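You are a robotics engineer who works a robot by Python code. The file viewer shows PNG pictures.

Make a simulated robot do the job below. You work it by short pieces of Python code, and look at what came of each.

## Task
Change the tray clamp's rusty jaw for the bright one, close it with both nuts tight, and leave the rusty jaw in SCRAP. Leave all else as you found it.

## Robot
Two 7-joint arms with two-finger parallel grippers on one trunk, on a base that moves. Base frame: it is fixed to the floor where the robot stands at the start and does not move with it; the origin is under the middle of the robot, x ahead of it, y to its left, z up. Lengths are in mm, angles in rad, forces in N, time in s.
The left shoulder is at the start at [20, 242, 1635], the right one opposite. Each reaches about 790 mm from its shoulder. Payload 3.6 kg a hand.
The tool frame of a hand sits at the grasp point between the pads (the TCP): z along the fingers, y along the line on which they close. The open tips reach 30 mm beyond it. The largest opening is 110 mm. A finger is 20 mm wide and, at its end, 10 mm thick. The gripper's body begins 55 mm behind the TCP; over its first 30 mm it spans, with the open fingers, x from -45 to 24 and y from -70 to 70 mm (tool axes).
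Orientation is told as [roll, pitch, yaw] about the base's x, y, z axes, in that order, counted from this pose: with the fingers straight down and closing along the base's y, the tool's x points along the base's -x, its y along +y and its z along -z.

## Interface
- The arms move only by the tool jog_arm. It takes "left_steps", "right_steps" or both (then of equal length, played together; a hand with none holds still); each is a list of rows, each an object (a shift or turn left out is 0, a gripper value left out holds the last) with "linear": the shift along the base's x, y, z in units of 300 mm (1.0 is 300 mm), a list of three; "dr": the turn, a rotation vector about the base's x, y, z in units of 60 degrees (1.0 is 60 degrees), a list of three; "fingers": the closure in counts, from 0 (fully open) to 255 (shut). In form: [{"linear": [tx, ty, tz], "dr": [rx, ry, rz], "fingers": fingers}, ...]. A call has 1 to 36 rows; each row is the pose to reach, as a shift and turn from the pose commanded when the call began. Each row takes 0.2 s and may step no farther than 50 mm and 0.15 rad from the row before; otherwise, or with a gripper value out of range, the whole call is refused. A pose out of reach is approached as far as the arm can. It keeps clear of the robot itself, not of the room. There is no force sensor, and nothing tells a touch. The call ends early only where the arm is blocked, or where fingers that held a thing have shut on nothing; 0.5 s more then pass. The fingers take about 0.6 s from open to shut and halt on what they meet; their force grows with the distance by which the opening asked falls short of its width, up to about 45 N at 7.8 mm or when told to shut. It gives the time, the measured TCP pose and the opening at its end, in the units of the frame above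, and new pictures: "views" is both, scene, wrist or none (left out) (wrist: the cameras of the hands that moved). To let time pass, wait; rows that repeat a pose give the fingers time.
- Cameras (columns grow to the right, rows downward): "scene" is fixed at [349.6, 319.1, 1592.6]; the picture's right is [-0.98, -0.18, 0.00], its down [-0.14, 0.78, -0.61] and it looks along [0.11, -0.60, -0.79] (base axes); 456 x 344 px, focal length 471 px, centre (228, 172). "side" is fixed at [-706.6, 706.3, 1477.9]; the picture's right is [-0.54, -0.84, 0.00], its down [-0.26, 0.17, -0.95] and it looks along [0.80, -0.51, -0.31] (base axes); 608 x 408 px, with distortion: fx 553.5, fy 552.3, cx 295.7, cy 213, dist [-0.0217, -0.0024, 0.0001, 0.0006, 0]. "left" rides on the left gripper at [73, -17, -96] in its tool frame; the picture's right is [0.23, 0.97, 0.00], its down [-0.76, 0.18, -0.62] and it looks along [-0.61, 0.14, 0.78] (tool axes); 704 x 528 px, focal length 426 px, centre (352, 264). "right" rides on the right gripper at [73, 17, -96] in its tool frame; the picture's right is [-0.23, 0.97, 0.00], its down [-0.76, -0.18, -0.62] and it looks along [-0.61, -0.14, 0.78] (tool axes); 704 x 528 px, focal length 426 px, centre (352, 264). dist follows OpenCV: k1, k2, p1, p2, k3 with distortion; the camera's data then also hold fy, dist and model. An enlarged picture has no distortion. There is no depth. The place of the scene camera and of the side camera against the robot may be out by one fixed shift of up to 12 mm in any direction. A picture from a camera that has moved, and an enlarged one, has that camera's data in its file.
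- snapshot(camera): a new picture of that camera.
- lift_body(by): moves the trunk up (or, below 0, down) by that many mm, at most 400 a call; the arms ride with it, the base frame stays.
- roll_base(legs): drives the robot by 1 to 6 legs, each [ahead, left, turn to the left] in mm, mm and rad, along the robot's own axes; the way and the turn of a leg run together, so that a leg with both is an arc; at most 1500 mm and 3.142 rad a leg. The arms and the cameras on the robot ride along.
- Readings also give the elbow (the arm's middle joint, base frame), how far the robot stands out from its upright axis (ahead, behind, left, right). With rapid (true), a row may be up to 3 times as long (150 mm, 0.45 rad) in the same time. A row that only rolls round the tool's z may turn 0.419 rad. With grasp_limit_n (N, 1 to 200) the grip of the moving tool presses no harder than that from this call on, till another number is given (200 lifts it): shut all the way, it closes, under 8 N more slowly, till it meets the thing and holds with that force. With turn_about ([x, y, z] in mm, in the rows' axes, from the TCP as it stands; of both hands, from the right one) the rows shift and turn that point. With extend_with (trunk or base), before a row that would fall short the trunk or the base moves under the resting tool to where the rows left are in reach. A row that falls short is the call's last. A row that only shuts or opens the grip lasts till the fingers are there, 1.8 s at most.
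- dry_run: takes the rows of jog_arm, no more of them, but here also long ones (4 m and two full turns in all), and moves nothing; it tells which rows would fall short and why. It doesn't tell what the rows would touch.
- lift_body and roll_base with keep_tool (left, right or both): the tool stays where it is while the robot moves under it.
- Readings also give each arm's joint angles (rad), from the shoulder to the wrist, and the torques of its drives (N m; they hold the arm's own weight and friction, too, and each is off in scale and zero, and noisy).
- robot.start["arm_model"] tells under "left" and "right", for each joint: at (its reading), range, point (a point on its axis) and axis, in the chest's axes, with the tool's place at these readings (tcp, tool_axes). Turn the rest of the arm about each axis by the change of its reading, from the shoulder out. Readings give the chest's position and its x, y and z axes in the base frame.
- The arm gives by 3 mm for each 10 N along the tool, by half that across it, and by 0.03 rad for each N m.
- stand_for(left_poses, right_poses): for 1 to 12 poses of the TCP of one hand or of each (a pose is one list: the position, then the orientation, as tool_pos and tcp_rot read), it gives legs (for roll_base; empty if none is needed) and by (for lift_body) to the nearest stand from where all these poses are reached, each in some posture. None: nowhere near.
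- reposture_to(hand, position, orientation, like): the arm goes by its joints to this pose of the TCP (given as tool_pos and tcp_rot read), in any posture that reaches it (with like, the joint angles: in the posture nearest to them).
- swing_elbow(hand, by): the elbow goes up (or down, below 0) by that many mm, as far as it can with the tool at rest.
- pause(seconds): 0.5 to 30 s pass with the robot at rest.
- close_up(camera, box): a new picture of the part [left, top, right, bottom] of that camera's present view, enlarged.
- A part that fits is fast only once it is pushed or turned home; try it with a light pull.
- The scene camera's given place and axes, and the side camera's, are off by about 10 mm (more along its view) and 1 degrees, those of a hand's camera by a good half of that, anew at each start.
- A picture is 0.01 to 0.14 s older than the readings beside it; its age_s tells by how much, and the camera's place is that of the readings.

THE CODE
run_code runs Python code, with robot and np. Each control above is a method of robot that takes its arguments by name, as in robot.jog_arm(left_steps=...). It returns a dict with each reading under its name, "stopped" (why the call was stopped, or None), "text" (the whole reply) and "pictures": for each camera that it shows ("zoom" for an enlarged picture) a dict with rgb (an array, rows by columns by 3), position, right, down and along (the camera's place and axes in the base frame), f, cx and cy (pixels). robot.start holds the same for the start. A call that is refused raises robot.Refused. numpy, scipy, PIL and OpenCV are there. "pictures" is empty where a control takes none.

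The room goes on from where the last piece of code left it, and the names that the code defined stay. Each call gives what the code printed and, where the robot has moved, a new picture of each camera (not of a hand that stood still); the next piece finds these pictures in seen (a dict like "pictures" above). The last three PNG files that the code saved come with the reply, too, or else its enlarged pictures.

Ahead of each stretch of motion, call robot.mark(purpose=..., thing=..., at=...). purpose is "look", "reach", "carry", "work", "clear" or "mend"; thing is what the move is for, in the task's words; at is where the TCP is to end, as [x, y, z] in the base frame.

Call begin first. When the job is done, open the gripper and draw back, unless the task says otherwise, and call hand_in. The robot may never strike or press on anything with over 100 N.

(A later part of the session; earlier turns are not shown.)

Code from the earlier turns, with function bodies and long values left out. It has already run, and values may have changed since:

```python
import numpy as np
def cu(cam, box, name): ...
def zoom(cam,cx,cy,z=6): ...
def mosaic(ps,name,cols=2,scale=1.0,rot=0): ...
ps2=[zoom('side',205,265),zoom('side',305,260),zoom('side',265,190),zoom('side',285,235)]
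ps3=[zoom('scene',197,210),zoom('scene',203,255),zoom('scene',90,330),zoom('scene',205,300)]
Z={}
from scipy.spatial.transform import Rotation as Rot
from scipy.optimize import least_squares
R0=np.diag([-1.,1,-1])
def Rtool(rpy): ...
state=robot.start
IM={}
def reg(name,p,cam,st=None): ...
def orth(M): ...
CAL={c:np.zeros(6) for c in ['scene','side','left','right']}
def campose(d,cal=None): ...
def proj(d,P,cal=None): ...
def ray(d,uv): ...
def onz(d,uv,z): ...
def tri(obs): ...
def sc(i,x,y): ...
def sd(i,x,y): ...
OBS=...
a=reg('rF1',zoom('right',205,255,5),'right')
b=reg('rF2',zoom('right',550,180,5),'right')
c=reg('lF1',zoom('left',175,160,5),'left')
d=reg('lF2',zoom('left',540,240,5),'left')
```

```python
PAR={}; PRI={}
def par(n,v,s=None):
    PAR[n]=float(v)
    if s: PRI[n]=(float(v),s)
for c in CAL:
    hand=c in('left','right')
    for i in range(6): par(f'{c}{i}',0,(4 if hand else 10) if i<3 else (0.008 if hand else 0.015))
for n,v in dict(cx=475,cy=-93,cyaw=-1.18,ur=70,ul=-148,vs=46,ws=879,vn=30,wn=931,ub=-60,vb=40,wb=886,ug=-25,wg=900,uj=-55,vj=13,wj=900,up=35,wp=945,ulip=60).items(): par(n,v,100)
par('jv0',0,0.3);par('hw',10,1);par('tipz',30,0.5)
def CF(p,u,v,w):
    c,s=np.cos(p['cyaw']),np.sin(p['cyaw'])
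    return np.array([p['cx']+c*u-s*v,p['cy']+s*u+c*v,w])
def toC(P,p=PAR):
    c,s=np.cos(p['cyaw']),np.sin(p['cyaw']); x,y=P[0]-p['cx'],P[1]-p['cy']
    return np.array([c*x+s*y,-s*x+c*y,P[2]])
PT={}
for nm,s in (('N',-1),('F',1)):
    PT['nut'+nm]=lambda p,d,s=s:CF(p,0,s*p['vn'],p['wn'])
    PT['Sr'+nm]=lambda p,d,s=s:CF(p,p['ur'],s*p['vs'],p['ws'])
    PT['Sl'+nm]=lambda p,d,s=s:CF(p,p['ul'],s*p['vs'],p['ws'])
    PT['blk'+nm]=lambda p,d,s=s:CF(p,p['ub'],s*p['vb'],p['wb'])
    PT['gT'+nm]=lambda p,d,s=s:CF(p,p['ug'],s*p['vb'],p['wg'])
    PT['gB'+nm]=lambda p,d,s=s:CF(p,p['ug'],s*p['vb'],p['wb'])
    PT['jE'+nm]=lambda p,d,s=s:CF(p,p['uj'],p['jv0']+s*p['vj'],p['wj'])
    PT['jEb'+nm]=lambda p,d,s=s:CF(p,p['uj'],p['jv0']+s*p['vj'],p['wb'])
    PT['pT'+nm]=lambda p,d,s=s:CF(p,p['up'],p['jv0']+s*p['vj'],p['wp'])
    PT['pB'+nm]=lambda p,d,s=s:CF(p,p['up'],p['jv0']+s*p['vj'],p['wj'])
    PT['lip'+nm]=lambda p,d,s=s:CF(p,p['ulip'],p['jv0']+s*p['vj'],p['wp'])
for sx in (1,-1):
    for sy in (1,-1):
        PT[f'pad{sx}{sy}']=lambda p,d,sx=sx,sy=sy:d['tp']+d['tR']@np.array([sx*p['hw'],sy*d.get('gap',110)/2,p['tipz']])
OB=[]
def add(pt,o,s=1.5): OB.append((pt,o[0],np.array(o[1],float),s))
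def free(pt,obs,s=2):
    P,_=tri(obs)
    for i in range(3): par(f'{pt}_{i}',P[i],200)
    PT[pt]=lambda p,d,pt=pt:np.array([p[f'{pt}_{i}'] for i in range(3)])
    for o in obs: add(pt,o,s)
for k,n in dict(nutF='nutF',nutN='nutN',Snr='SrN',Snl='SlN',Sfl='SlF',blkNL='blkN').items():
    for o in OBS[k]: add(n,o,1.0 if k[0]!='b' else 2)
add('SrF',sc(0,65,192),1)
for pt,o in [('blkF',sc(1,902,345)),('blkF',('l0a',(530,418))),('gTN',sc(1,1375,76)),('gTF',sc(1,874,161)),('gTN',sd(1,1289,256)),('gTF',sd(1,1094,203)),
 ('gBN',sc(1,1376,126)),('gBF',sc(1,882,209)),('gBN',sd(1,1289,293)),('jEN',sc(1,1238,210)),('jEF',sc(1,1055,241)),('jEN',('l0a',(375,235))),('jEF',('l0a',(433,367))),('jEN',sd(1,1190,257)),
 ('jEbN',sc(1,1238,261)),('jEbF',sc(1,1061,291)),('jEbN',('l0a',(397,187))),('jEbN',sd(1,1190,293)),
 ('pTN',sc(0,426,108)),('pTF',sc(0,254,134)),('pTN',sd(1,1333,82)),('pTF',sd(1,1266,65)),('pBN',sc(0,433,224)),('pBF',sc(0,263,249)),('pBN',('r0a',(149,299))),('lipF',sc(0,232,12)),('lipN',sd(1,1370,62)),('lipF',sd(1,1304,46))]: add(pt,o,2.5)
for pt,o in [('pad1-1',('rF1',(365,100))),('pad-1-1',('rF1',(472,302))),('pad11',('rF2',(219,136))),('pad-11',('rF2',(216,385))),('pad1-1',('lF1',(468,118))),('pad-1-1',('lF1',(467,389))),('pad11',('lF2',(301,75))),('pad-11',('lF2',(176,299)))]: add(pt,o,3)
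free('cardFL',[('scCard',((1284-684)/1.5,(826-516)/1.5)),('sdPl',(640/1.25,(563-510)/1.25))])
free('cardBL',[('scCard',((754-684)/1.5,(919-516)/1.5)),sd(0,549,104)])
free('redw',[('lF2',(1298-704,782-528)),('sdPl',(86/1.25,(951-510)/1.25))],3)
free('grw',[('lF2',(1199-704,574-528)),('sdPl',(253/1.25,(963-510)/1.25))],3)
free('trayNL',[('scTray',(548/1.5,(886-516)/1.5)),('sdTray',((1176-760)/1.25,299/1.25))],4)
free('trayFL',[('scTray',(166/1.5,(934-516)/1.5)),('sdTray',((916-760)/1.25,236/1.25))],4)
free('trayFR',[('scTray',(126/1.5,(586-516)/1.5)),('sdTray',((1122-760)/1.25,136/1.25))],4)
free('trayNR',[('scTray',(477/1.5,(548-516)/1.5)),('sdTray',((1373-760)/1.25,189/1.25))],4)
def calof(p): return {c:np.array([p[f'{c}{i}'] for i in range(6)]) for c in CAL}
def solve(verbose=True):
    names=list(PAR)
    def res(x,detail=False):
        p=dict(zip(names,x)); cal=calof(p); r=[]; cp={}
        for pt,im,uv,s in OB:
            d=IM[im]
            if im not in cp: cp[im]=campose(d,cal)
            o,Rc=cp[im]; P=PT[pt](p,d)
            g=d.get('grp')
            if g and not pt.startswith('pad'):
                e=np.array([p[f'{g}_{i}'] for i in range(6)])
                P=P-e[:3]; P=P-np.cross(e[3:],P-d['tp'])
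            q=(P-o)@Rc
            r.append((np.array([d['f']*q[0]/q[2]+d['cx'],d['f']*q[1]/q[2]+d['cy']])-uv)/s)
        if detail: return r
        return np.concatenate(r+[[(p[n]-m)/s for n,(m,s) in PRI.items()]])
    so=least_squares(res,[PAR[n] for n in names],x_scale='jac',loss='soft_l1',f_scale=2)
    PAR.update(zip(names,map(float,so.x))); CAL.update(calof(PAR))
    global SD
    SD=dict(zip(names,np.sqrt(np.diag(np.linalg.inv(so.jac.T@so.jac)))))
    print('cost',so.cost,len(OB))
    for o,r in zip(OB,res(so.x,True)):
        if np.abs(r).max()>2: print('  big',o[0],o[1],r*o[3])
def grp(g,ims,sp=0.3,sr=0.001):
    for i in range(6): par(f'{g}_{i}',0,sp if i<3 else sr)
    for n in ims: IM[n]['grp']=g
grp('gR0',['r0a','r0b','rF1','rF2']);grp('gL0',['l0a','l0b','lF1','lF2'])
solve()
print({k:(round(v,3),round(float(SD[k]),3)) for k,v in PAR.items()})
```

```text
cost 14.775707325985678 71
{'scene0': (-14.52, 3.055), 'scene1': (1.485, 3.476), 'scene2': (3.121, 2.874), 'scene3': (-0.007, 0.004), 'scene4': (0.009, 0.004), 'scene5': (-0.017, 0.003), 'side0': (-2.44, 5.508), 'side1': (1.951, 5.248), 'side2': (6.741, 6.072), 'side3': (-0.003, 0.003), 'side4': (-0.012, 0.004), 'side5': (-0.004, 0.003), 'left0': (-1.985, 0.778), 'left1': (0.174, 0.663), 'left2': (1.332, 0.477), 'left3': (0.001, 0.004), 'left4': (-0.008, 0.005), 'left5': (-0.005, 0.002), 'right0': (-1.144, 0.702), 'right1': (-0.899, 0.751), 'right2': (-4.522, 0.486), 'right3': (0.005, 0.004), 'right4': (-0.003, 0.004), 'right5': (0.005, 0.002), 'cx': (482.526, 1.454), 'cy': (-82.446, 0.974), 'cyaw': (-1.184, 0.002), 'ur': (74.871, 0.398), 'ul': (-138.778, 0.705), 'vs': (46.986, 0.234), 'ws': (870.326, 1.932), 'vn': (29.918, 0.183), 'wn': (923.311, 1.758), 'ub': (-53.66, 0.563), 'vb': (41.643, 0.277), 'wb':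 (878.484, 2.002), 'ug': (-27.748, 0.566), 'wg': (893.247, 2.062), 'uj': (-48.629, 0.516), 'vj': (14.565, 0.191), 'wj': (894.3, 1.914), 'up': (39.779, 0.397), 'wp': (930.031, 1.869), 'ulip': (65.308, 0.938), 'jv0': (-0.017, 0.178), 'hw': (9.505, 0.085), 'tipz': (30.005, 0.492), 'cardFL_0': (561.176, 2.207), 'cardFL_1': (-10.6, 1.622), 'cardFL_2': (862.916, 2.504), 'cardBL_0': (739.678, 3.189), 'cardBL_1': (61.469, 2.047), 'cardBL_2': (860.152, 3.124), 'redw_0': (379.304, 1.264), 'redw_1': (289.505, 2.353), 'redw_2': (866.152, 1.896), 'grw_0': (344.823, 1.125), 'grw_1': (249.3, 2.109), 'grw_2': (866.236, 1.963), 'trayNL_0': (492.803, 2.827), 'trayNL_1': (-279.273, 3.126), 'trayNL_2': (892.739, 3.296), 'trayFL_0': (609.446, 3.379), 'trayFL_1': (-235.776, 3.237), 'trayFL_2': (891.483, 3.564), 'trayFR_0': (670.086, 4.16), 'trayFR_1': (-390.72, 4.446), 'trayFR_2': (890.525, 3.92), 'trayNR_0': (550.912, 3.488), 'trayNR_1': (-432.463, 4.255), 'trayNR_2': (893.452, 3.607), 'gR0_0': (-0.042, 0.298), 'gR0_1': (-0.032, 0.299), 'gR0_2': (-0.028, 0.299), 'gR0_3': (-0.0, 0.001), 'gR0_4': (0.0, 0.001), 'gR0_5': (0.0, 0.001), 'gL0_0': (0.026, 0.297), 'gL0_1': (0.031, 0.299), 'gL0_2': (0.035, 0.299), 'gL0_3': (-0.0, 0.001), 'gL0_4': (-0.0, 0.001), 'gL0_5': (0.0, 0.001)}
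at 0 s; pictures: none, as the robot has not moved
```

```python
def Cz(o,z): return toC(onz(*o,z))
print('nut dia', Cz(sc(0,482,318),923.3),Cz(sc(0,638,310),923.3))
print('cover', [Cz(o,904.5) for o in (sc(0,105,328),sc(0,618,245),sc(0,668,480),sc(0,136,572))])
def onvert(o,P):
    oo,v=ray(*o); t=((P[:2]-oo[:2])@v[:2])/(v[:2]@v[:2]); return oo+v*t
nN=CF(PAR,0,-30,923.3); nF=CF(PAR,0,30,923.3); print(nN,nF)
dv=nN[:2]-campose(IM['sd1'])[0][:2]; dv/=np.linalg.norm(dv)
print('head top front',onvert(sd(1,1306,156),nN[:2]-13*dv),'head bottom',onvert(sd(1,1306,183),nN[:2]-13*dv),'collar bottom',onvert(sd(1,1306,201),nN[:2]-8*dv))
bj={'endA':(sd(0,568,231),sc(2,452,1074)),'endB':(sd(0,518,211),sc(2,249,1081))}
for k,o in bj.items(): print(k,tri(o))
for n,o,z in [('botA',sd(0,331,357),860),('botB',sd(0,281,336),860),('endbotA',sd(0,569,272),860),('ptA',sd(0,357,205),912),('ptB',sd(0,306,185),912),('lipA',sd(0,293,228),912),('lipB',sd(0,244,207),912),('blackA',sd(0,480,402),867),('blackB',sd(0,620,401),867),('blueA',sd(0,612,222),867),('blueB',sd(0,700,180),867)]: print(n,onz(*o,z),Cz(o,z))
print('red',Cz(('left0',(400,224)),867),Cz(('left0',(440,197)),867))
print('table edge',[Cz(('scene0',uv),860) for uv in [(229,69),(275,232),(309,343)]])
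print('card',[toC(PT[k](PAR,None)) for k in ['cardFL','cardBL','trayNL','trayFL','trayFR','trayNR']])
o,v=ray(*sd(2,140,577)); oc=toC(o); vc=toC(o+v)-oc; u=toC(PT['cardFL'](PAR,None))[0]; print('card top',oc+vc*(u-oc[0])/vc[0])
yaw=PAR['cyaw']+np.pi/2; print(yaw)
rp=[[*nN[:2],944,0,0,yaw],[*nF[:2],944,0,0,yaw],[*nF[:2],944,0,0,yaw+2.5],[*nF[:2],944,0,0,yaw-2.5],[580,-335,915,0,0,yaw],[*CF(PAR,30,-90,900),0,0,yaw],[*CF(PAR,0,-30,1050),0,0,yaw]]
lp=[[560,210,912,0,0,yaw+1.57],[*CF(PAR,48,0,935),0,0,yaw-1.57]]
r=robot.stand_for(left_poses=[list(map(float,x)) for x in lp],right_poses=[list(map(float,x)) for x in rp]); print(r['text'])
r=robot.stand_for(right_poses=[list(map(float,x)) for x in rp]); print(r['text'])
```

```text
nut dia [  1.21 -17.26 923.3 ] [ -2.06 -42.62 923.3 ]
cover [array([ 22.97,  43.45, 904.5 ]), array([ 23.17, -44.18, 904.5 ]), array([-23.66, -43.58, 904.5 ]), array([-24.26,  44.33, 904.5 ])]
[454.75 -93.78 923.3 ] [510.3  -71.12 923.3 ]
head top front [444.05 -86.39 923.24] head bottom [443.97 -86.51 913.19] collar bottom [448.02 -89.43 904.42]
endA (array([589.96, 123.75, 874.75]), [0.39, 0.39])
endB (array([619.26, 129.87, 873.25]), [0.56, 0.56])
botA [565.55 223.4  860.  ] [-251.84  192.38  860.  ]
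botB [590.55 231.38 860.  ] [-249.79  218.54  860.  ]
endbotA [588.   124.48 860.  ] [-151.77  175.81  860.  ]
ptA [567.4  210.25 912.  ] [-238.96  189.13  912.  ]
ptB [592.94 218.17 912.  ] [-236.65  215.77  912.  ]
lipA [560.23 235.94 912.  ] [-265.46  192.19  912.  ]
lipB [585.82 243.16 912.  ] [-262.48  218.61  912.  ]
blackA [492.73 200.95 867.  ] [-258.55  116.48  867.  ]
blackB [469.28 161.78 867.  ] [-231.14   79.97  867.  ]
blueA [605.77  98.84 867.  ] [-121.31  182.58  867.  ]
blueB [624.4   54.06 867.  ] [-72.81 182.92 867.  ]
red [-216.14    2.96  867.  ] [-251.94  -18.93  867.  ]
table edge [array([ 421.25, -142.89,  860.  ]), array([ -22.16, -135.9 ,  860.  ]), array([-220.51, -136.81,  860.  ])]
card [array([-36.82,  99.96, 862.92]), array([-36.14, 292.46, 860.15]), array([186.13, -64.82, 892.74]), array([189.91,  59.61, 891.48]), array([356.28,  57.24, 890.53]), array([349.92, -68.87, 893.45])]
card top [ -36.82  248.99 1122.72]
0.3872768323160911
legs: [[75.0, -75.0, 0.0]]
by: -400.0
legs: [[75.0, 0.0, 0.0]]
by: -400.0
at 0 s; pictures: scene, side
```

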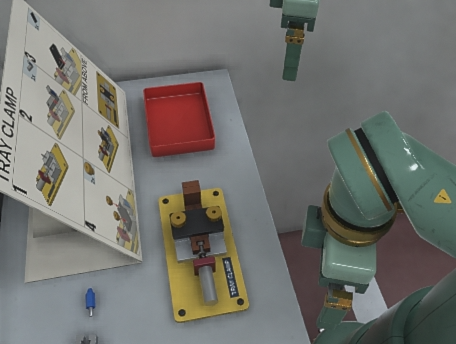

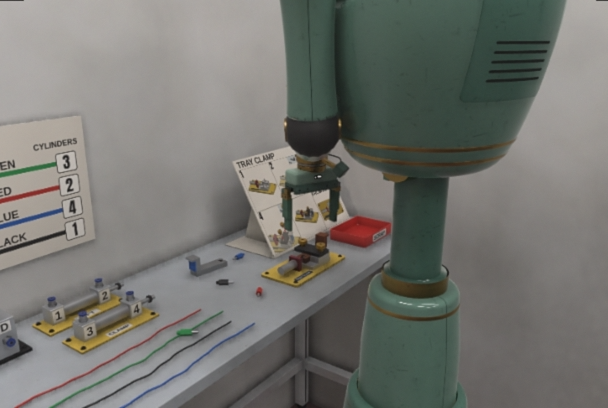

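```python
AM=robot.start['arm_model']
def fk(h,q):
    m=AM[h]; R=np.eye(3); t=np.zeros(3); pts=[]
    for i in range(7):
        a=np.array(m['axis'][i]); a/=np.linalg.norm(a); p=np.array(m['point'][i])
        pts.append(R@p+t)
        Ri=Rot.from_rotvec(a*(q[i]-m['at'][i])).as_matrix()
        t=R@(p-Ri@p)+t; R=R@Ri
    return R@np.array(m['tcp'])+t, R@np.array(m['tool_axes']).T, pts
def ik(h,P,yaw,base,q0=None):
    bx,by,hd,cz=base
    Rb=Rot.from_euler('z',hd).as_matrix()
    Pl=Rb.T@(np.array(P)-[bx,by,cz]); Rl=Rb.T@Rtool([0,0,yaw])
    q0=np.array(AM[h]['at'] if q0 is None else q0); rg=np.array(AM[h]['range'])
    def f(q):
        p,R,_=fk(h,q); return np.r_[p-Pl,300*Rot.from_matrix(R@Rl.T).as_rotvec(),1*(q-q0)*[1,1,1,.3,.3,.3,.01]]
    s=least_squares(f,q0,bounds=(rg[:,0],rg[:,1])); return s.x,round(float(np.linalg.norm(s.fun[:6])),1),Rb@fk(h,s.x)[2][3]+[bx,by,cz]
sdf=reg('side0',robot.start['pictures']['side'],'side')
for uv in [(420,180),(343,130),(515,165),(342,20),(562,20),(368,295),(455,300),(352,400),(395,200),(447,200)]:
    o,v=ray('side0',uv); t=-(o[:2]@v[:2])/(v[:2]@v[:2]); P=o+v*t; print(uv,P,np.linalg.norm(P[:2]))
for base in [(75,-75,0,1234),(110,-110,0.2,1300),(*CF(PAR,-60,-360,0)[:2],0.387,1300),(*CF(PAR,-20,-360,0)[:2],0.387,1290)]:
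    print(base,toC([base[0],base[1],0]))
    for h,P,y in [('right',[*nN[:2],944],yaw),('right',[*nF[:2],944],yaw),('right',CF(PAR,300,0,925),yaw),('right',CF(PAR,60,-90,900),yaw),('left',[578,222,920],yaw),('left',CF(PAR,48,0,940),yaw)]:
        print('  ',h,np.array(P),*ik(h,P,y,base))
```

```text
(420, 180) [   2.79    2.79 1218.43] 3.941376336990271
(343, 130) [  86.82  116.   1307.01] 144.89456305791322
(515, 165) [-122.88  -89.31 1259.86] 151.90736530442535
(342, 20) [  89.98  121.92 1491.47] 151.53158182401123
(562, 20) [-159.98 -106.51 1489.95] 192.19154858860998
(368, 295) [ 56.42  66.89 982.74] 87.50936526087251
(455, 300) [-58.64 -49.84 990.36] 76.96008735675994
(352, 400) [ 69.44  86.38 738.59] 110.83328479626167
(395, 200) [  31.25   34.06 1178.37] 46.22271854409387
(447, 200) [ -34.15  -30.91 1184.82] 46.06026021823837
(75, -75, 0, 1234) [-160.8  -374.53    0.  ]
   right [454.75 -93.78 944.  ] [ 0.75  0.09 -0.91  1.72  2.02 -2.86  2.02] 0.0 [ 321.06 -322.69 1017.72]
   right [510.3  -71.12 944.  ] [ 0.73 -0.14 -0.68  1.42  1.69 -2.86  1.71] 0.0 [ 316.92 -255.15 1022.11]
   right [ 595.83 -360.23  925.  ] [ 0.73  0.08  0.04  1.27  1.16 -2.67  0.67] 0.0 [ 322.74 -341.63 1020.87]
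   right [ 421.85 -171.99  900.  ] [ 0.5   0.28 -0.78  1.95  1.91 -2.86  1.88] 0.0 [ 258.77 -381.93  975.44]
   left [578 222 920] [ 0.68  0.3  -0.22  1.37  1.49 -2.63  1.63] 0.0 [ 305.05  253.23 1018.77]
   left [ 500.65 -126.89  940.  ] [ 0.64 -0.4  -0.5   1.31  1.26 -2.81  2.27] 0.0 [ 283.42   32.13 1023.64]
(110, -110, 0.2, 1300) [-115.18 -355.34    0.  ]
   right [454.75 -93.78 944.  ] [ 0.41  0.1  -0.76  1.85  1.69 -2.86  1.99] 0.0 [ 320.42 -324.51 1022.13]
   right [510.3  -71.12 944.  ] [ 0.33 -0.35 -0.29  1.6   0.91 -2.71  1.26] 0.0 [ 273.29 -205.09 1035.71]
   right [ 595.83 -360.23  925.  ] [ 0.36  0.2   0.11  1.61  1.25 -2.63  0.79] 0.0 [ 321.56 -379.73 1024.56]
   right [ 421.85 -171.99  900.  ] [-0.06 -0.14 -0.31  2.04  1.   -2.72  1.21] 0.0 [ 176.99 -290.65  991.27]
   left [578 222 920] [ 0.7   0.16 -0.3   1.12  1.1  -2.2   1.17] 0.0 [ 290.    213.84 1081.87]
   left [ 500.65 -126.89  940.  ] [ 0.51 -0.4  -0.67  1.25  0.97 -2.42  1.89] 0.0 [ 263.16   26.4  1067.63]
(np.float64(126.52670852265112), np.float64(-162.85004779908533), 0.387, 1300) [ -60. -360.    0.]
   right [454.75 -93.78 944.  ] [ 0.4   0.15 -0.78  1.9   1.73 -2.86  2.23] 0.0 [ 376.16 -348.76 1021.7 ]
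   right [510.3  -71.12 944.  ] [ 0.39 -0.09 -0.5   1.68  1.42 -2.86  1.85] 0.0 [ 350.4  -285.83 1023.91]
   right [ 595.83 -360.23  925.  ] [ 0.25 -0.06  0.44  1.86  1.11 -2.86  0.79] 0.0 [ 329.53 -333.75 1004.69]
   right [ 421.85 -171.99  900.  ] [-0.12 -0.12 -0.35  2.1   1.   -2.72  1.43] 0.0 [ 207.84 -339.67  990.65]
   left [578 222 920] [ 0.89  0.04 -0.38  0.76  0.97 -1.97  0.88] 0.0 [ 294.03  168.08 1126.02]
   left [ 500.65 -126.89  940.  ] [ 0.5  -0.4  -0.74  1.28  1.01 -2.44  1.79] 0.0 [ 246.89   -3.86 1064.7 ]
(np.float64(141.63344156681035), np.float64(-199.8876856386197), 0.387, 1290) [ -20. -360.    0.]
   right [454.75 -93.78 944.  ] [ 0.48  0.07 -0.87  1.83  1.76 -2.86  2.32] 0.0 [ 399.8  -354.76 1021.42]
   right [510.3  -71.12 944.  ] [ 0.43 -0.18 -0.55  1.61  1.39 -2.86  1.91] 0.0 [ 362.81 -294.58 1023.99]
   right [ 595.83 -360.23  925.  ] [ 0.16  0.33  0.    1.93  1.67 -2.86  1.42] 0.0 [ 358.29 -482.25 1003.33]
   right [ 421.85 -171.99  900.  ] [-0.1  -0.2  -0.43  2.06  0.97 -2.78  1.52] 0.0 [ 219.06 -350.2   985.59]
   left [578 222 920] [ 0.88  0.11 -0.35  0.83  1.02 -2.03  0.86] 0.0 [ 297.14  151.91 1113.06]
   left [ 500.65 -126.89  940.  ] [ 0.38 -0.4  -0.61  1.45  1.01 -2.65  1.77] 0.0 [ 237.6   -47.77 1038.67]
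at 0 s; pictures: none, as the robot has not moved
```

```python
for base in [(100,-80,0,1380),(100,-80,0,1410),(100,-80,0,1440)]:
    print(base,toC([base[0],base[1],0]))
    for h,P,y in [('right',[*nN[:2],941],yaw),('right',[*nF[:2],941],yaw),('right',CF(PAR,300,0,905),1.958),('right',CF(PAR,60,-97,892),yaw),('right',CF(PAR,135,20,897),yaw),('left',[578,222,915],1.86),('left',CF(PAR,48,0,935),-1.184)]:
        print('  ',h,np.array(P),*ik(h,P,y,base))
```

```text
(100, -80, 0, 1380) [-146.73 -353.27    0.  ]
   right [454.75 -93.78 941.  ] [ 0.15 -0.34 -0.38  1.52  0.55 -2.24  0.8 ] 0.0 [ 191.16 -208.43 1096.93]
   right [510.3  -71.12 941.  ] [ 0.37 -0.4  -0.3   1.21  0.46 -2.08  0.73] 0.0 [ 247.25 -191.75 1125.21]
   right [ 595.83 -360.23  905.  ] [ 0.56  0.07  0.01  0.98  0.65 -1.87 -1.41] 0.0 [ 309.04 -344.47 1131.67]
   right [ 415.37 -174.64  892.  ] [-0.03 -0.16 -0.31  1.68  0.55 -2.1   0.62] 0.0 [ 139.57 -262.03 1073.25]
   right [ 552.03 -199.89  897.  ] [ 0.42 -0.18 -0.14  1.14  0.51 -1.93  0.44] 0.0 [ 270.1  -260.39 1112.29]
   left [578 222 915] [ 0.51  0.29 -0.27  1.13  1.   -1.92  2.59] 0.0 [ 290.53  243.6  1130.68]
   left [ 500.65 -126.89  935.  ] [ 0.45 -0.33 -0.55  1.1   0.66 -2.03  0.13] 0.0 [ 267.93   45.22 1130.13]
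(100, -80, 0, 1410) [-146.73 -353.27    0.  ]
   right [454.75 -93.78 941.  ] [ 0.15 -0.33 -0.36  1.43  0.45 -2.08  0.7 ] 0.0 [ 189.58 -209.72 1126.02]
   right [510.3  -71.12 941.  ] [ 0.37 -0.4  -0.27  1.1   0.37 -1.93  0.65] 0.0 [ 248.64 -192.42 1155.57]
   right [ 595.83 -360.23  905.  ] [ 0.58  0.07  0.01  0.83  0.57 -1.71 -1.49] 0.0 [ 315.85 -343.45 1166.92]
   right [ 415.37 -174.64  892.  ] [-0.02 -0.17 -0.29  1.57  0.47 -1.95  0.53] 0.0 [ 139.96 -261.07 1103.46]
   right [ 552.03 -199.89  897.  ] [ 0.44 -0.19 -0.12  1.01  0.43 -1.77  0.36] 0.0 [ 274.99 -260.38 1145.1 ]
   left [578 222 915] [ 0.52  0.28 -0.31  1.01  0.94 -1.77  2.51] 0.0 [ 294.77  238.89 1162.13]
   left [ 500.65 -126.89  935.  ] [ 0.46 -0.33 -0.56  0.98  0.58 -1.87  0.05] 0.0 [ 270.72   45.09 1161.86]
(100, -80, 0, 1440) [-146.73 -353.27    0.  ]
   right [454.75 -93.78 941.  ] [ 0.15 -0.34 -0.33  1.32  0.36 -1.93  0.62] 0.0 [ 190.79 -209.84 1156.28]
   right [510.3  -71.12 941.  ] [ 0.39 -0.4  -0.24  0.97  0.29 -1.77  0.58] 0.0 [ 254.1  -193.16 1188.03]
   right [ 595.83 -360.23  905.  ] [ 0.65  0.07  0.01  0.62  0.49 -1.5  -1.58] 0.0 [ 330.39 -342.32 1209.29]
   right [ 415.37 -174.64  892.  ] [-0.01 -0.18 -0.27  1.45  0.39 -1.8   0.46] 0.0 [ 143.48 -259.16 1134.1 ]
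   right [ 552.03 -199.89  897.  ] [ 0.47 -0.19 -0.1   0.84  0.35 -1.6   0.3 ] 0.0 [ 285.06 -259.99 1181.35]
   left [578 222 915] [ 0.56  0.26 -0.35  0.85  0.88 -1.6   2.41] 0.0 [ 303.59  231.88 1196.47]
   left [ 500.65 -126.89  935.  ] [ 0.49 -0.34 -0.56  0.83  0.52 -1.7  -0.02] 0.0 [ 277.16   42.33 1197.23]
at 0 s; pictures: none, as the robot has not moved
```

```python
robot.mark(purpose='reach',thing='near nut of the tray clamp',at=[455,-94,941])
state=robot.roll_base(legs=[[100,-80,0]]); print(state['text'])
if not state['stopped']:
    state=robot.lift_body(by=-225,keep_tool='both'); print(state['text'])
```

```text
time: 2.2
left_tool_pos: [381.1, -28.5, 1087.6]
left_tcp_rot: [0.002, 0.004, 0.001]
left_finger_gap: 109.7
left_joint angles: [0.037, 0.012, -0.663, 1.491, 0.609, -1.829, 1.237]
left_joint torques: [5.82, -4.22, 0.67, 5.73, -0.04, -0.06, 0.01]
left_elbow: [155.5, 147.2, 1325.5]
right_tool_pos: [466.8, -384.8, 1132.1]
right_tcp_rot: [0.002, 0.003, 0.0]
right_finger_gap: 109.9
right_joint angles: [0.093, 0.127, 0.052, 1.55, 0.799, -2.026, 0.621]
right_joint torques: [6.81, 1.59, 0.95, 5.41, 0.08, -0.03, 0.02]
right_elbow: [176.5, -364.9, 1329.0]
trunk travel left (down, up): [-749.0, 15.0]
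robot x, y, heading: [94.6, -78.9, -0.001]
stands out: [426.0, 298.0, 305.0, 374.0]
chest position: [101.4, -83.2, 1635.3]
chest axes: [[1.0, 0.0, -0.0014], [0.0, 1.0, 0.0017], [0.0014, -0.0017, 1.0]]
time: 3.6
left_tool_pos: [377.8, -26.6, 1088.2]
left_tcp_rot: [0.0, -0.001, 0.0]
left_finger_gap: 109.7
left_joint angles: [-0.012, -0.03, -0.597, 1.681, 0.674, -2.079, 1.299]
left_joint torques: [6.27, -4.23, -0.12, 5.9, -0.12, 0.09, -0.04]
left_elbow: [138.5, 134.9, 1277.0]
left hand out of reach, approached as far as the arm can: row 1
right_tool_pos: [464.9, -382.9, 1134.7]
right_tcp_rot: [0.0, 0.0, -0.001]
right_finger_gap: 109.9
right_joint angles: [0.11, 0.061, 0.134, 1.71, 0.892, -2.304, 0.716]
right_joint torques: [7.31, 2.3, 0.4, 5.17, -0.04, 0.07, -0.03]
right_elbow: [181.5, -346.1, 1278.8]
trunk travel left (down, up): [-698.0, 65.0]
robot x, y, heading: [94.2, -78.7, -0.001]
stands out: [425.0, 298.0, 304.0, 372.0]
chest position: [98.1, -79.7, 1585.9]
chest axes: [[1.0, 0.0, -0.0012], [0.0, 1.0, -0.0002], [0.0012, 0.0002, 1.0]]
at 4 s; pictures: scene, right, left, side
```

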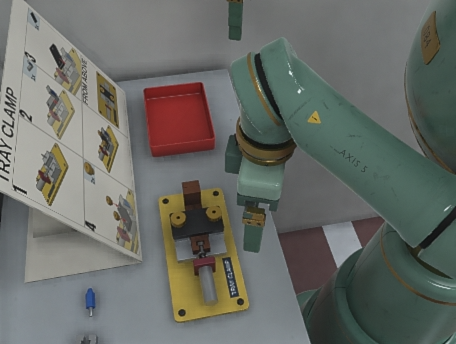

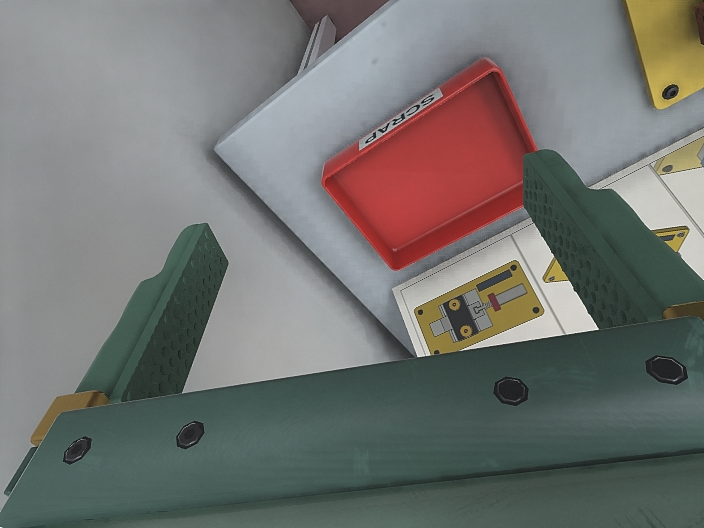

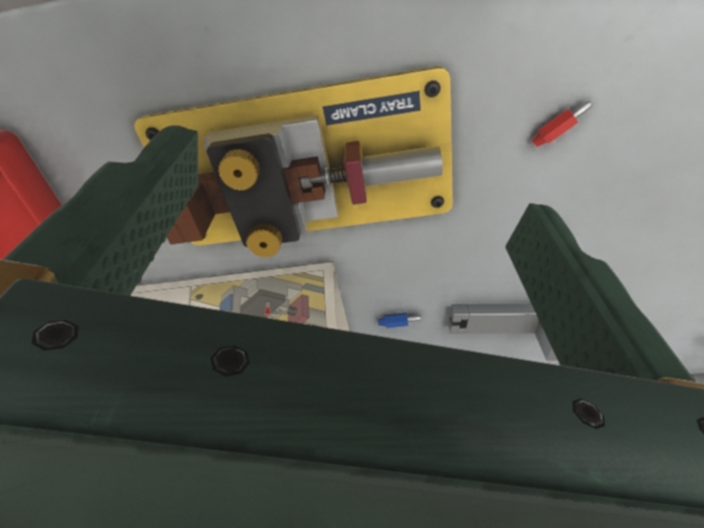

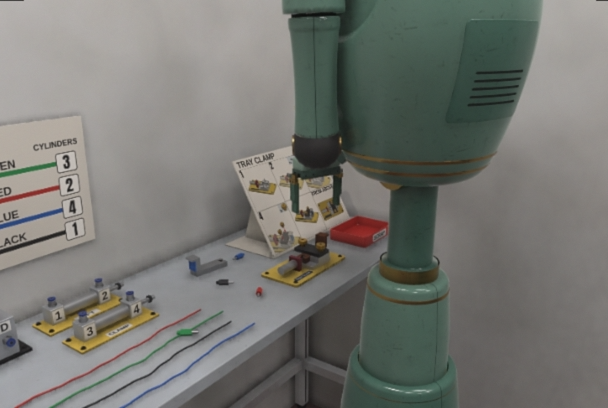

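```python
def zr(name,cam,x,y,z=6):
    d=reg(name,zoom(cam,x,y,z),cam)
    if cam in('left','right'): d['gap']=state[cam+'_finger_gap']
    return d
mosaic([zr('l1a','left',250,205,4),zr('l1b','left',310,175,4),zr('l1c','left',420,145,3.5),zr('l1d','left',480,325,4)],'a.png')
mosaic([zr('r1a','right',478,308,5),zr('r1b','right',660,80,5),zr('l1e','left',170,150,5),zr('l1f','left',310,182,6)],'b.png')
```

```text
at 4 s; pictures: a.png, b.png
```

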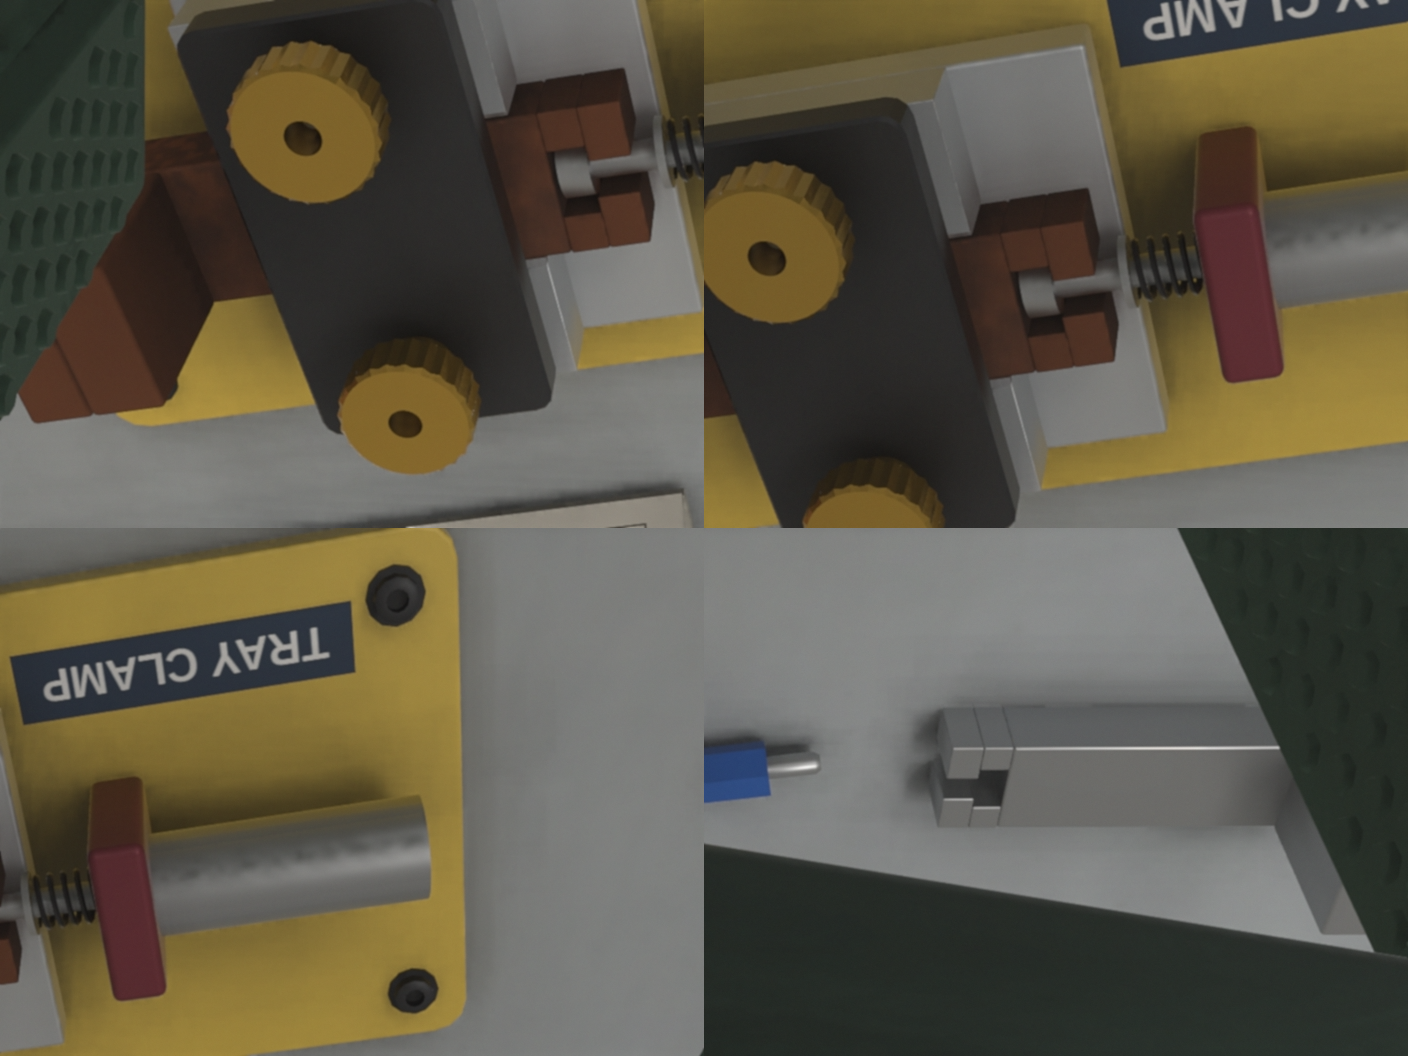

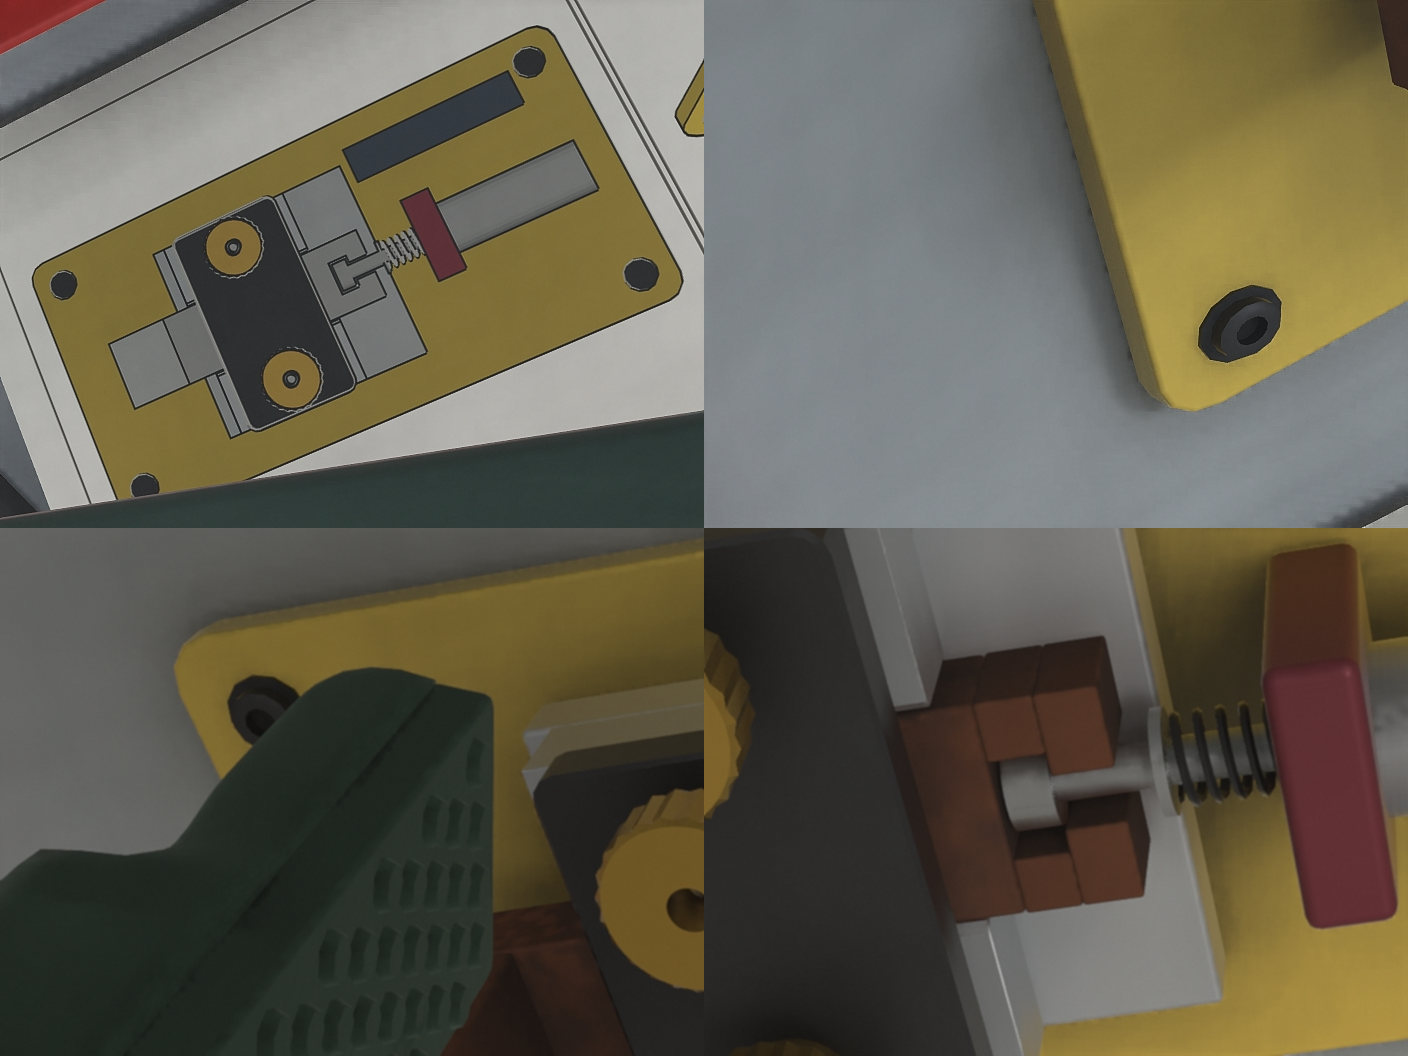

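```python
def m4(names,x,y): 
    i=int(x>=704)+2*int(y>=528); return (names[i],(x-704*(i%2),y-528*(i//2)))
A=['l1a','l1b','l1c','l1d'];B=['r1a','r1b','l1e','l1f']
for pt,o,s in [('nutN',m4(A,302.5,138),1),('nutF',m4(A,405,423.5),1),('SlN',m4(A,398,600),1),('SlF',m4(A,415,997),1),('blkN',m4(A,1085,47),2),('blkF',m4(A,1166,430),2),('gBN',m4(A,944,68),2.5),('gBF',m4(A,1046,447),2.5),('pTF',m4(A,167,405),2.5),('pBF',m4(A,213,302),2.5),('lipF',m4(A,30,421),2.5),
 ('jEbN',m4(B,1104,635),2.5),('jEN',m4(B,1096,684),2.5),('jEF',m4(B,1144,897),2.5),('SrF',m4(B,1252,331),1)]: add(pt,o,s)
for n,v in dict(bx=591,by=173,byaw=1.85,zt=860).items(): par(n,v,50)
def BF(p,u,v,w):
    c,s=np.cos(p['byaw']),np.sin(p['byaw'])
    return np.array([p['bx']+c*u-s*v,p['by']+s*u+c*v,w-p['wb']+p['zt']])
for nm,s in (('N',-1),('F',1)):
    for k,(a,b) in dict(jE=('uj','wj'),jEb=('uj','wb'),pT=('up','wp'),pB=('up','wj'),lip=('ulip','wp')).items():
        PT['b'+k+nm]=lambda p,d,s=s,a=a,b=b:BF(p,p[a],s*p['vj'],p[b])
for pt,o in [('bjEF',sd(0,568,231)),('bjEF',sc(2,452,1074)),('bjEN',sd(0,518,211)),('bjEN',sc(2,249,1081)),('bjEbF',sd(0,569,272)),('bpTF',sd(0,357,205)),('bpTN',sd(0,306,185)),('blipF',sd(0,293,228)),('blipN',sd(0,244,207)),
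 ('bjEF',m4(A,952,748)),('bjEN',m4(A,940,826)),('bjEbF',m4(A,942,709)),('bpBN',m4(A,1274,825)),('bpTN',m4(A,1323,933))]: add(pt,o,2)
grp('gL1',A+['l1e','l1f']); grp('gR1',['r1a','r1b'])
solve()
def show(ks): print({k:(round(PAR[k],3),round(float(SD[k]),3)) for k in ks.split()})
show('cx cy cyaw wn vn wb wj wp vj uj up ulip bx by byaw zt')
print([Cz(m4(B,*xy),PAR['wj']) for xy in [(989,762),(1014,853),(1053,776),(1066,830),(1113,767),(1026,910),(1084,904)]])

def pose(h): return np.array(state[h+'_tool_pos'],float), np.array(state[h+'_tcp_rot'],float)
CMD={h:[pose(h)[0],Rot.from_euler('xyz',pose(h)[1])] for h in('left','right')}
YAW={h:pose(h)[1][2] for h in CMD}
def cnt(gap): return int(round(np.clip(255*(1-gap/110),0,255)))
def path(h,wps,start=None):
    """wps: (pos,yaw,gap or None,n rows or None); absolute rows"""
    P,y=(CMD[h][0].copy(),YAW[h]) if start is None else start; rows=[]
    for Q,y2,g,n in wps:
        Q=P if Q is None else np.array(Q,float); y2=y if y2 is None else y2
        d=np.linalg.norm(Q-P)
        nmin=int(np.ceil(max(d/48,abs(y2-y)/(0.147 if d>1e-9 else 0.41),1)))
        n=n or nmin
        for i in range(1,n+1): rows.append((P+(Q-P)*i/n,y+(y2-y)*i/n,g))
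        P,y=Q,y2
    return rows
def torows(h,rows):
    out=[]
    for P,y,g in rows:
        r={'linear':list(map(float,(P-CMD[h][0])/300)),'dr':list(map(float,(Rot.from_euler('z',y)*CMD[h][1].inv()).as_rotvec()/(np.pi/3)))}
        if g is not None: r['fingers']=cnt(g)
        out.append(r)
    return out
def brief(hs=('left','right')):
    print('t',state['time'],'stopped',state['stopped'],[l for l in state['text'].split('\n') if 'reach' in l or 'block' in l or 'short' in l],'chest',state['chest position'])
    for h in hs: print(' ',h,state[h+'_tool_pos'],state[h+'_tcp_rot'],'cmd',CMD[h][0],round(YAW[h],3),'gap',state[h+'_finger_gap'],'\n    q',state[h+'_joint angles'],'tau',state[h+'_joint torques'])
def go(left=None,right=None,dry=False,**kw):
    global state
    rs={h:r for h,r in (('left',left),('right',right)) if r}
    n=max(len(r) for r in rs.values())
    rs={h:r+[r[-1]]*(n-len(r)) for h,r in rs.items()}
    a={h+'_steps':torows(h,r) for h,r in rs.items()}
    if dry: print(n,robot.dry_run(**a)['text']); return
    state=robot.jog_arm(**a,**kw)
    for h,r in rs.items(): CMD[h]=[r[-1][0].copy(),Rot.from_euler('z',r[-1][1])]; YAW[h]=r[-1][1]
    brief(list(rs))
    return not state['stopped'] and 'out of reach' not in state['text']
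np.set_printoptions(precision=3,suppress=True)
go(left=path('left',[([480,230,1130],0.9,None,None)]),right=path('right',[([440,-110,1130],-0.9,None,None)]),dry=True)
```

```text
cost 33.294756285100554 100
{'cx': (481.886, 0.903), 'cy': (-81.812, 0.54), 'cyaw': (-1.182, 0.002), 'wn': (922.903, 1.15), 'vn': (29.904, 0.133), 'wb': (878.214, 1.293), 'wj': (893.647, 1.259), 'wp': (929.551, 1.178), 'vj': (14.632, 0.127), 'uj': (-48.783, 0.276), 'up': (39.907, 0.29), 'ulip': (65.835, 0.48), 'bx': (591.539, 1.207), 'by': (175.285, 1.229), 'byaw': (1.817, 0.006), 'zt': (858.905, 1.44)}
[array([-33.72,  -7.52, 893.65]), array([-33.87,   5.48, 893.65]), array([-41.2 ,  -4.39, 893.65]), array([-41.17,   3.28, 893.65]), array([-48.9 ,  -4.44, 893.65]), array([-33.5 ,  13.87, 893.65]), array([-41.15,  14.17, 893.65])]
7 every row is in reach
at 4 s; pictures: scene, side
```

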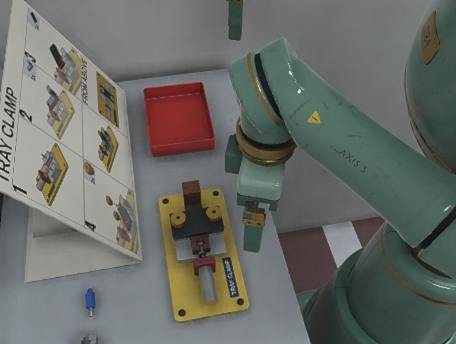

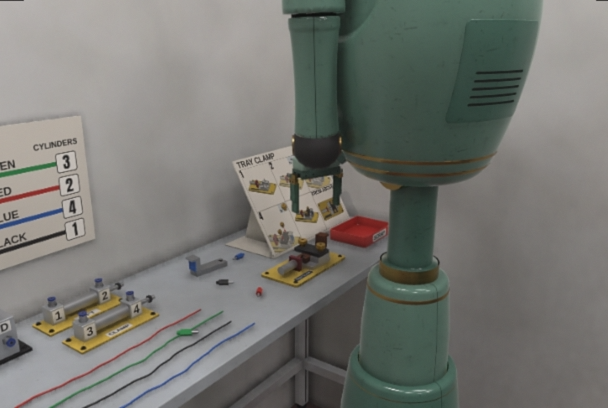

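```python
nN=CF(PAR,0,-PAR['vn'],PAR['wn']); nF=CF(PAR,0,PAR['vn'],PAR['wn'])
robot.mark(purpose='reach',thing='near nut of the tray clamp',at=[float(nN[0]),float(nN[1]),941])
ok=go(left=path('left',[([510,235,1160],1.3,55,9)]),right=path('right',[([nN[0],nN[1],1160],-1.25,40,9)]))
if ok:
    state=robot.lift_body(by=-170); print(state['text'])
```

```text
t 6.9 stopped None [] chest [98.8, -81.2, 1585.9]
  left [510.3, 234.2, 1158.5] [-0.002, 0.005, 1.303] cmd [ 510.  235. 1160.] 1.3 gap 55.0 
    q [0.298, -0.044, 0.286, 1.585, 0.763, -2.365, 1.89] tau [10.64, 2.09, -0.66, 6.17, -0.13, 0.11, -0.04]
  right [454.3, -94.3, 1159.4] [0.001, 0.003, -1.247] cmd [ 454.213  -93.144 1160.   ] -1.25 gap 39.9 
    q [0.297, -0.11, -0.651, 1.555, 0.976, -2.354, 2.805] tau [7.83, -4.04, 0.74, 4.96, -0.03, -0.04, 0.08]
time: 9.5
left_tool_pos: [511.3, 233.8, 989.1]
left_tcp_rot: [-0.004, 0.005, 1.301]
left_finger_gap: 55.0
left_joint angles: [0.3, -0.049, 0.288, 1.616, 0.775, -2.386, 1.897]
left_joint torques: [10.35, 1.81, -0.74, 5.66, -0.09, 0.11, -0.04]
left_elbow: [239.5, 155.0, 1123.5]
right_tool_pos: [454.1, -93.2, 989.5]
right_tcp_rot: [-0.001, 0.0, -1.246]
right_finger_gap: 39.9
right_joint angles: [0.293, -0.113, -0.649, 1.58, 0.972, -2.375, 2.815]
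right_joint torques: [7.76, -4.08, 0.74, 5.27, -0.01, 0.13, -0.03]
right_elbow: [229.4, -267.7, 1122.4]
trunk travel left (down, up): [-528.0, 235.0]
robot x, y, heading: [94.2, -78.7, -0.001]
stands out: [473.0, 298.0, 375.0, 301.0]
chest position: [106.0, -80.3, 1415.7]
chest axes: [[0.9998, 0.0, -0.0198], [0.0, 1.0, -0.0001], [0.0198, 0.0001, 0.9998]]
at 10 s; pictures: scene, right, left, side
```

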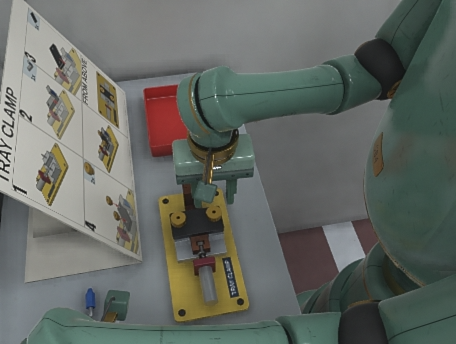

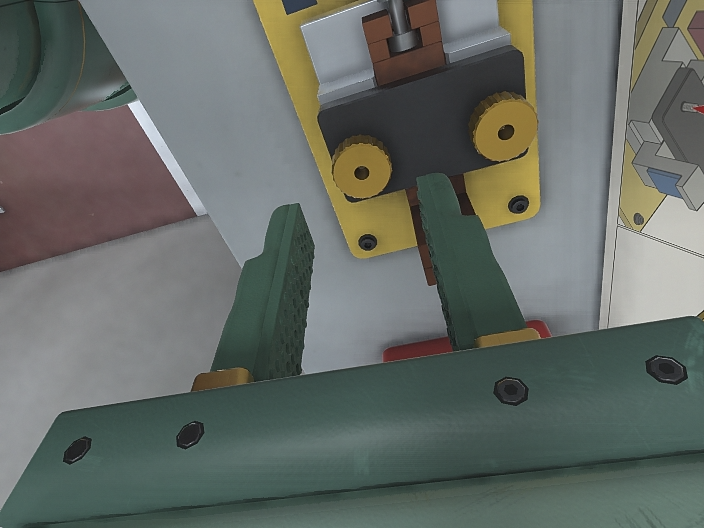

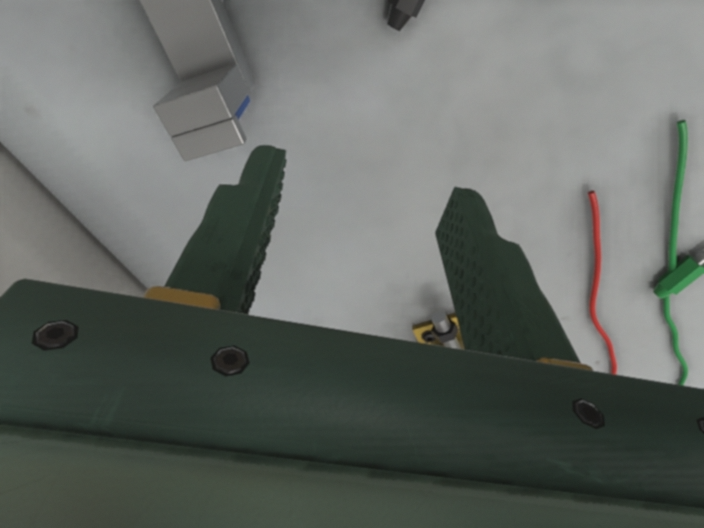

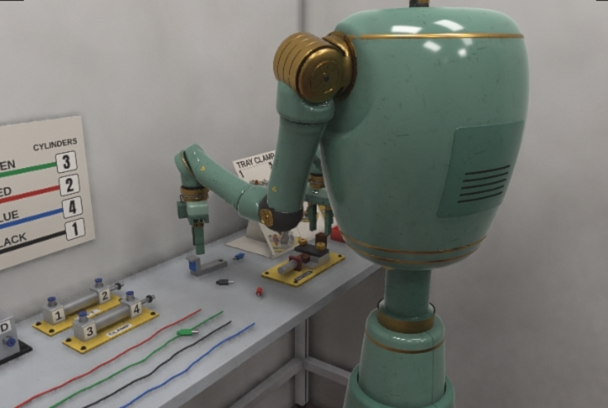

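```python
for h in CMD: CMD[h][0]=CMD[h][0]-[0,0,170]
A=['r2a','r2b','r2c','r2d'];B=['r2e','r2f','l2a','r2g']
mosaic([zr('r2a','right',345,195,4),zr('r2b','right',490,155,4),zr('r2c','right',370,55,4.5),zr('r2d','right',470,55,4.5)],'a.png')
mosaic([zr('r2e','right',300,235,6),zr('r2f','right',430,205,6),zr('l2a','left',205,105,4),zr('r2g','right',402,45,6)],'b.png')
```

```text
at 10 s; pictures: a.png, b.png
```

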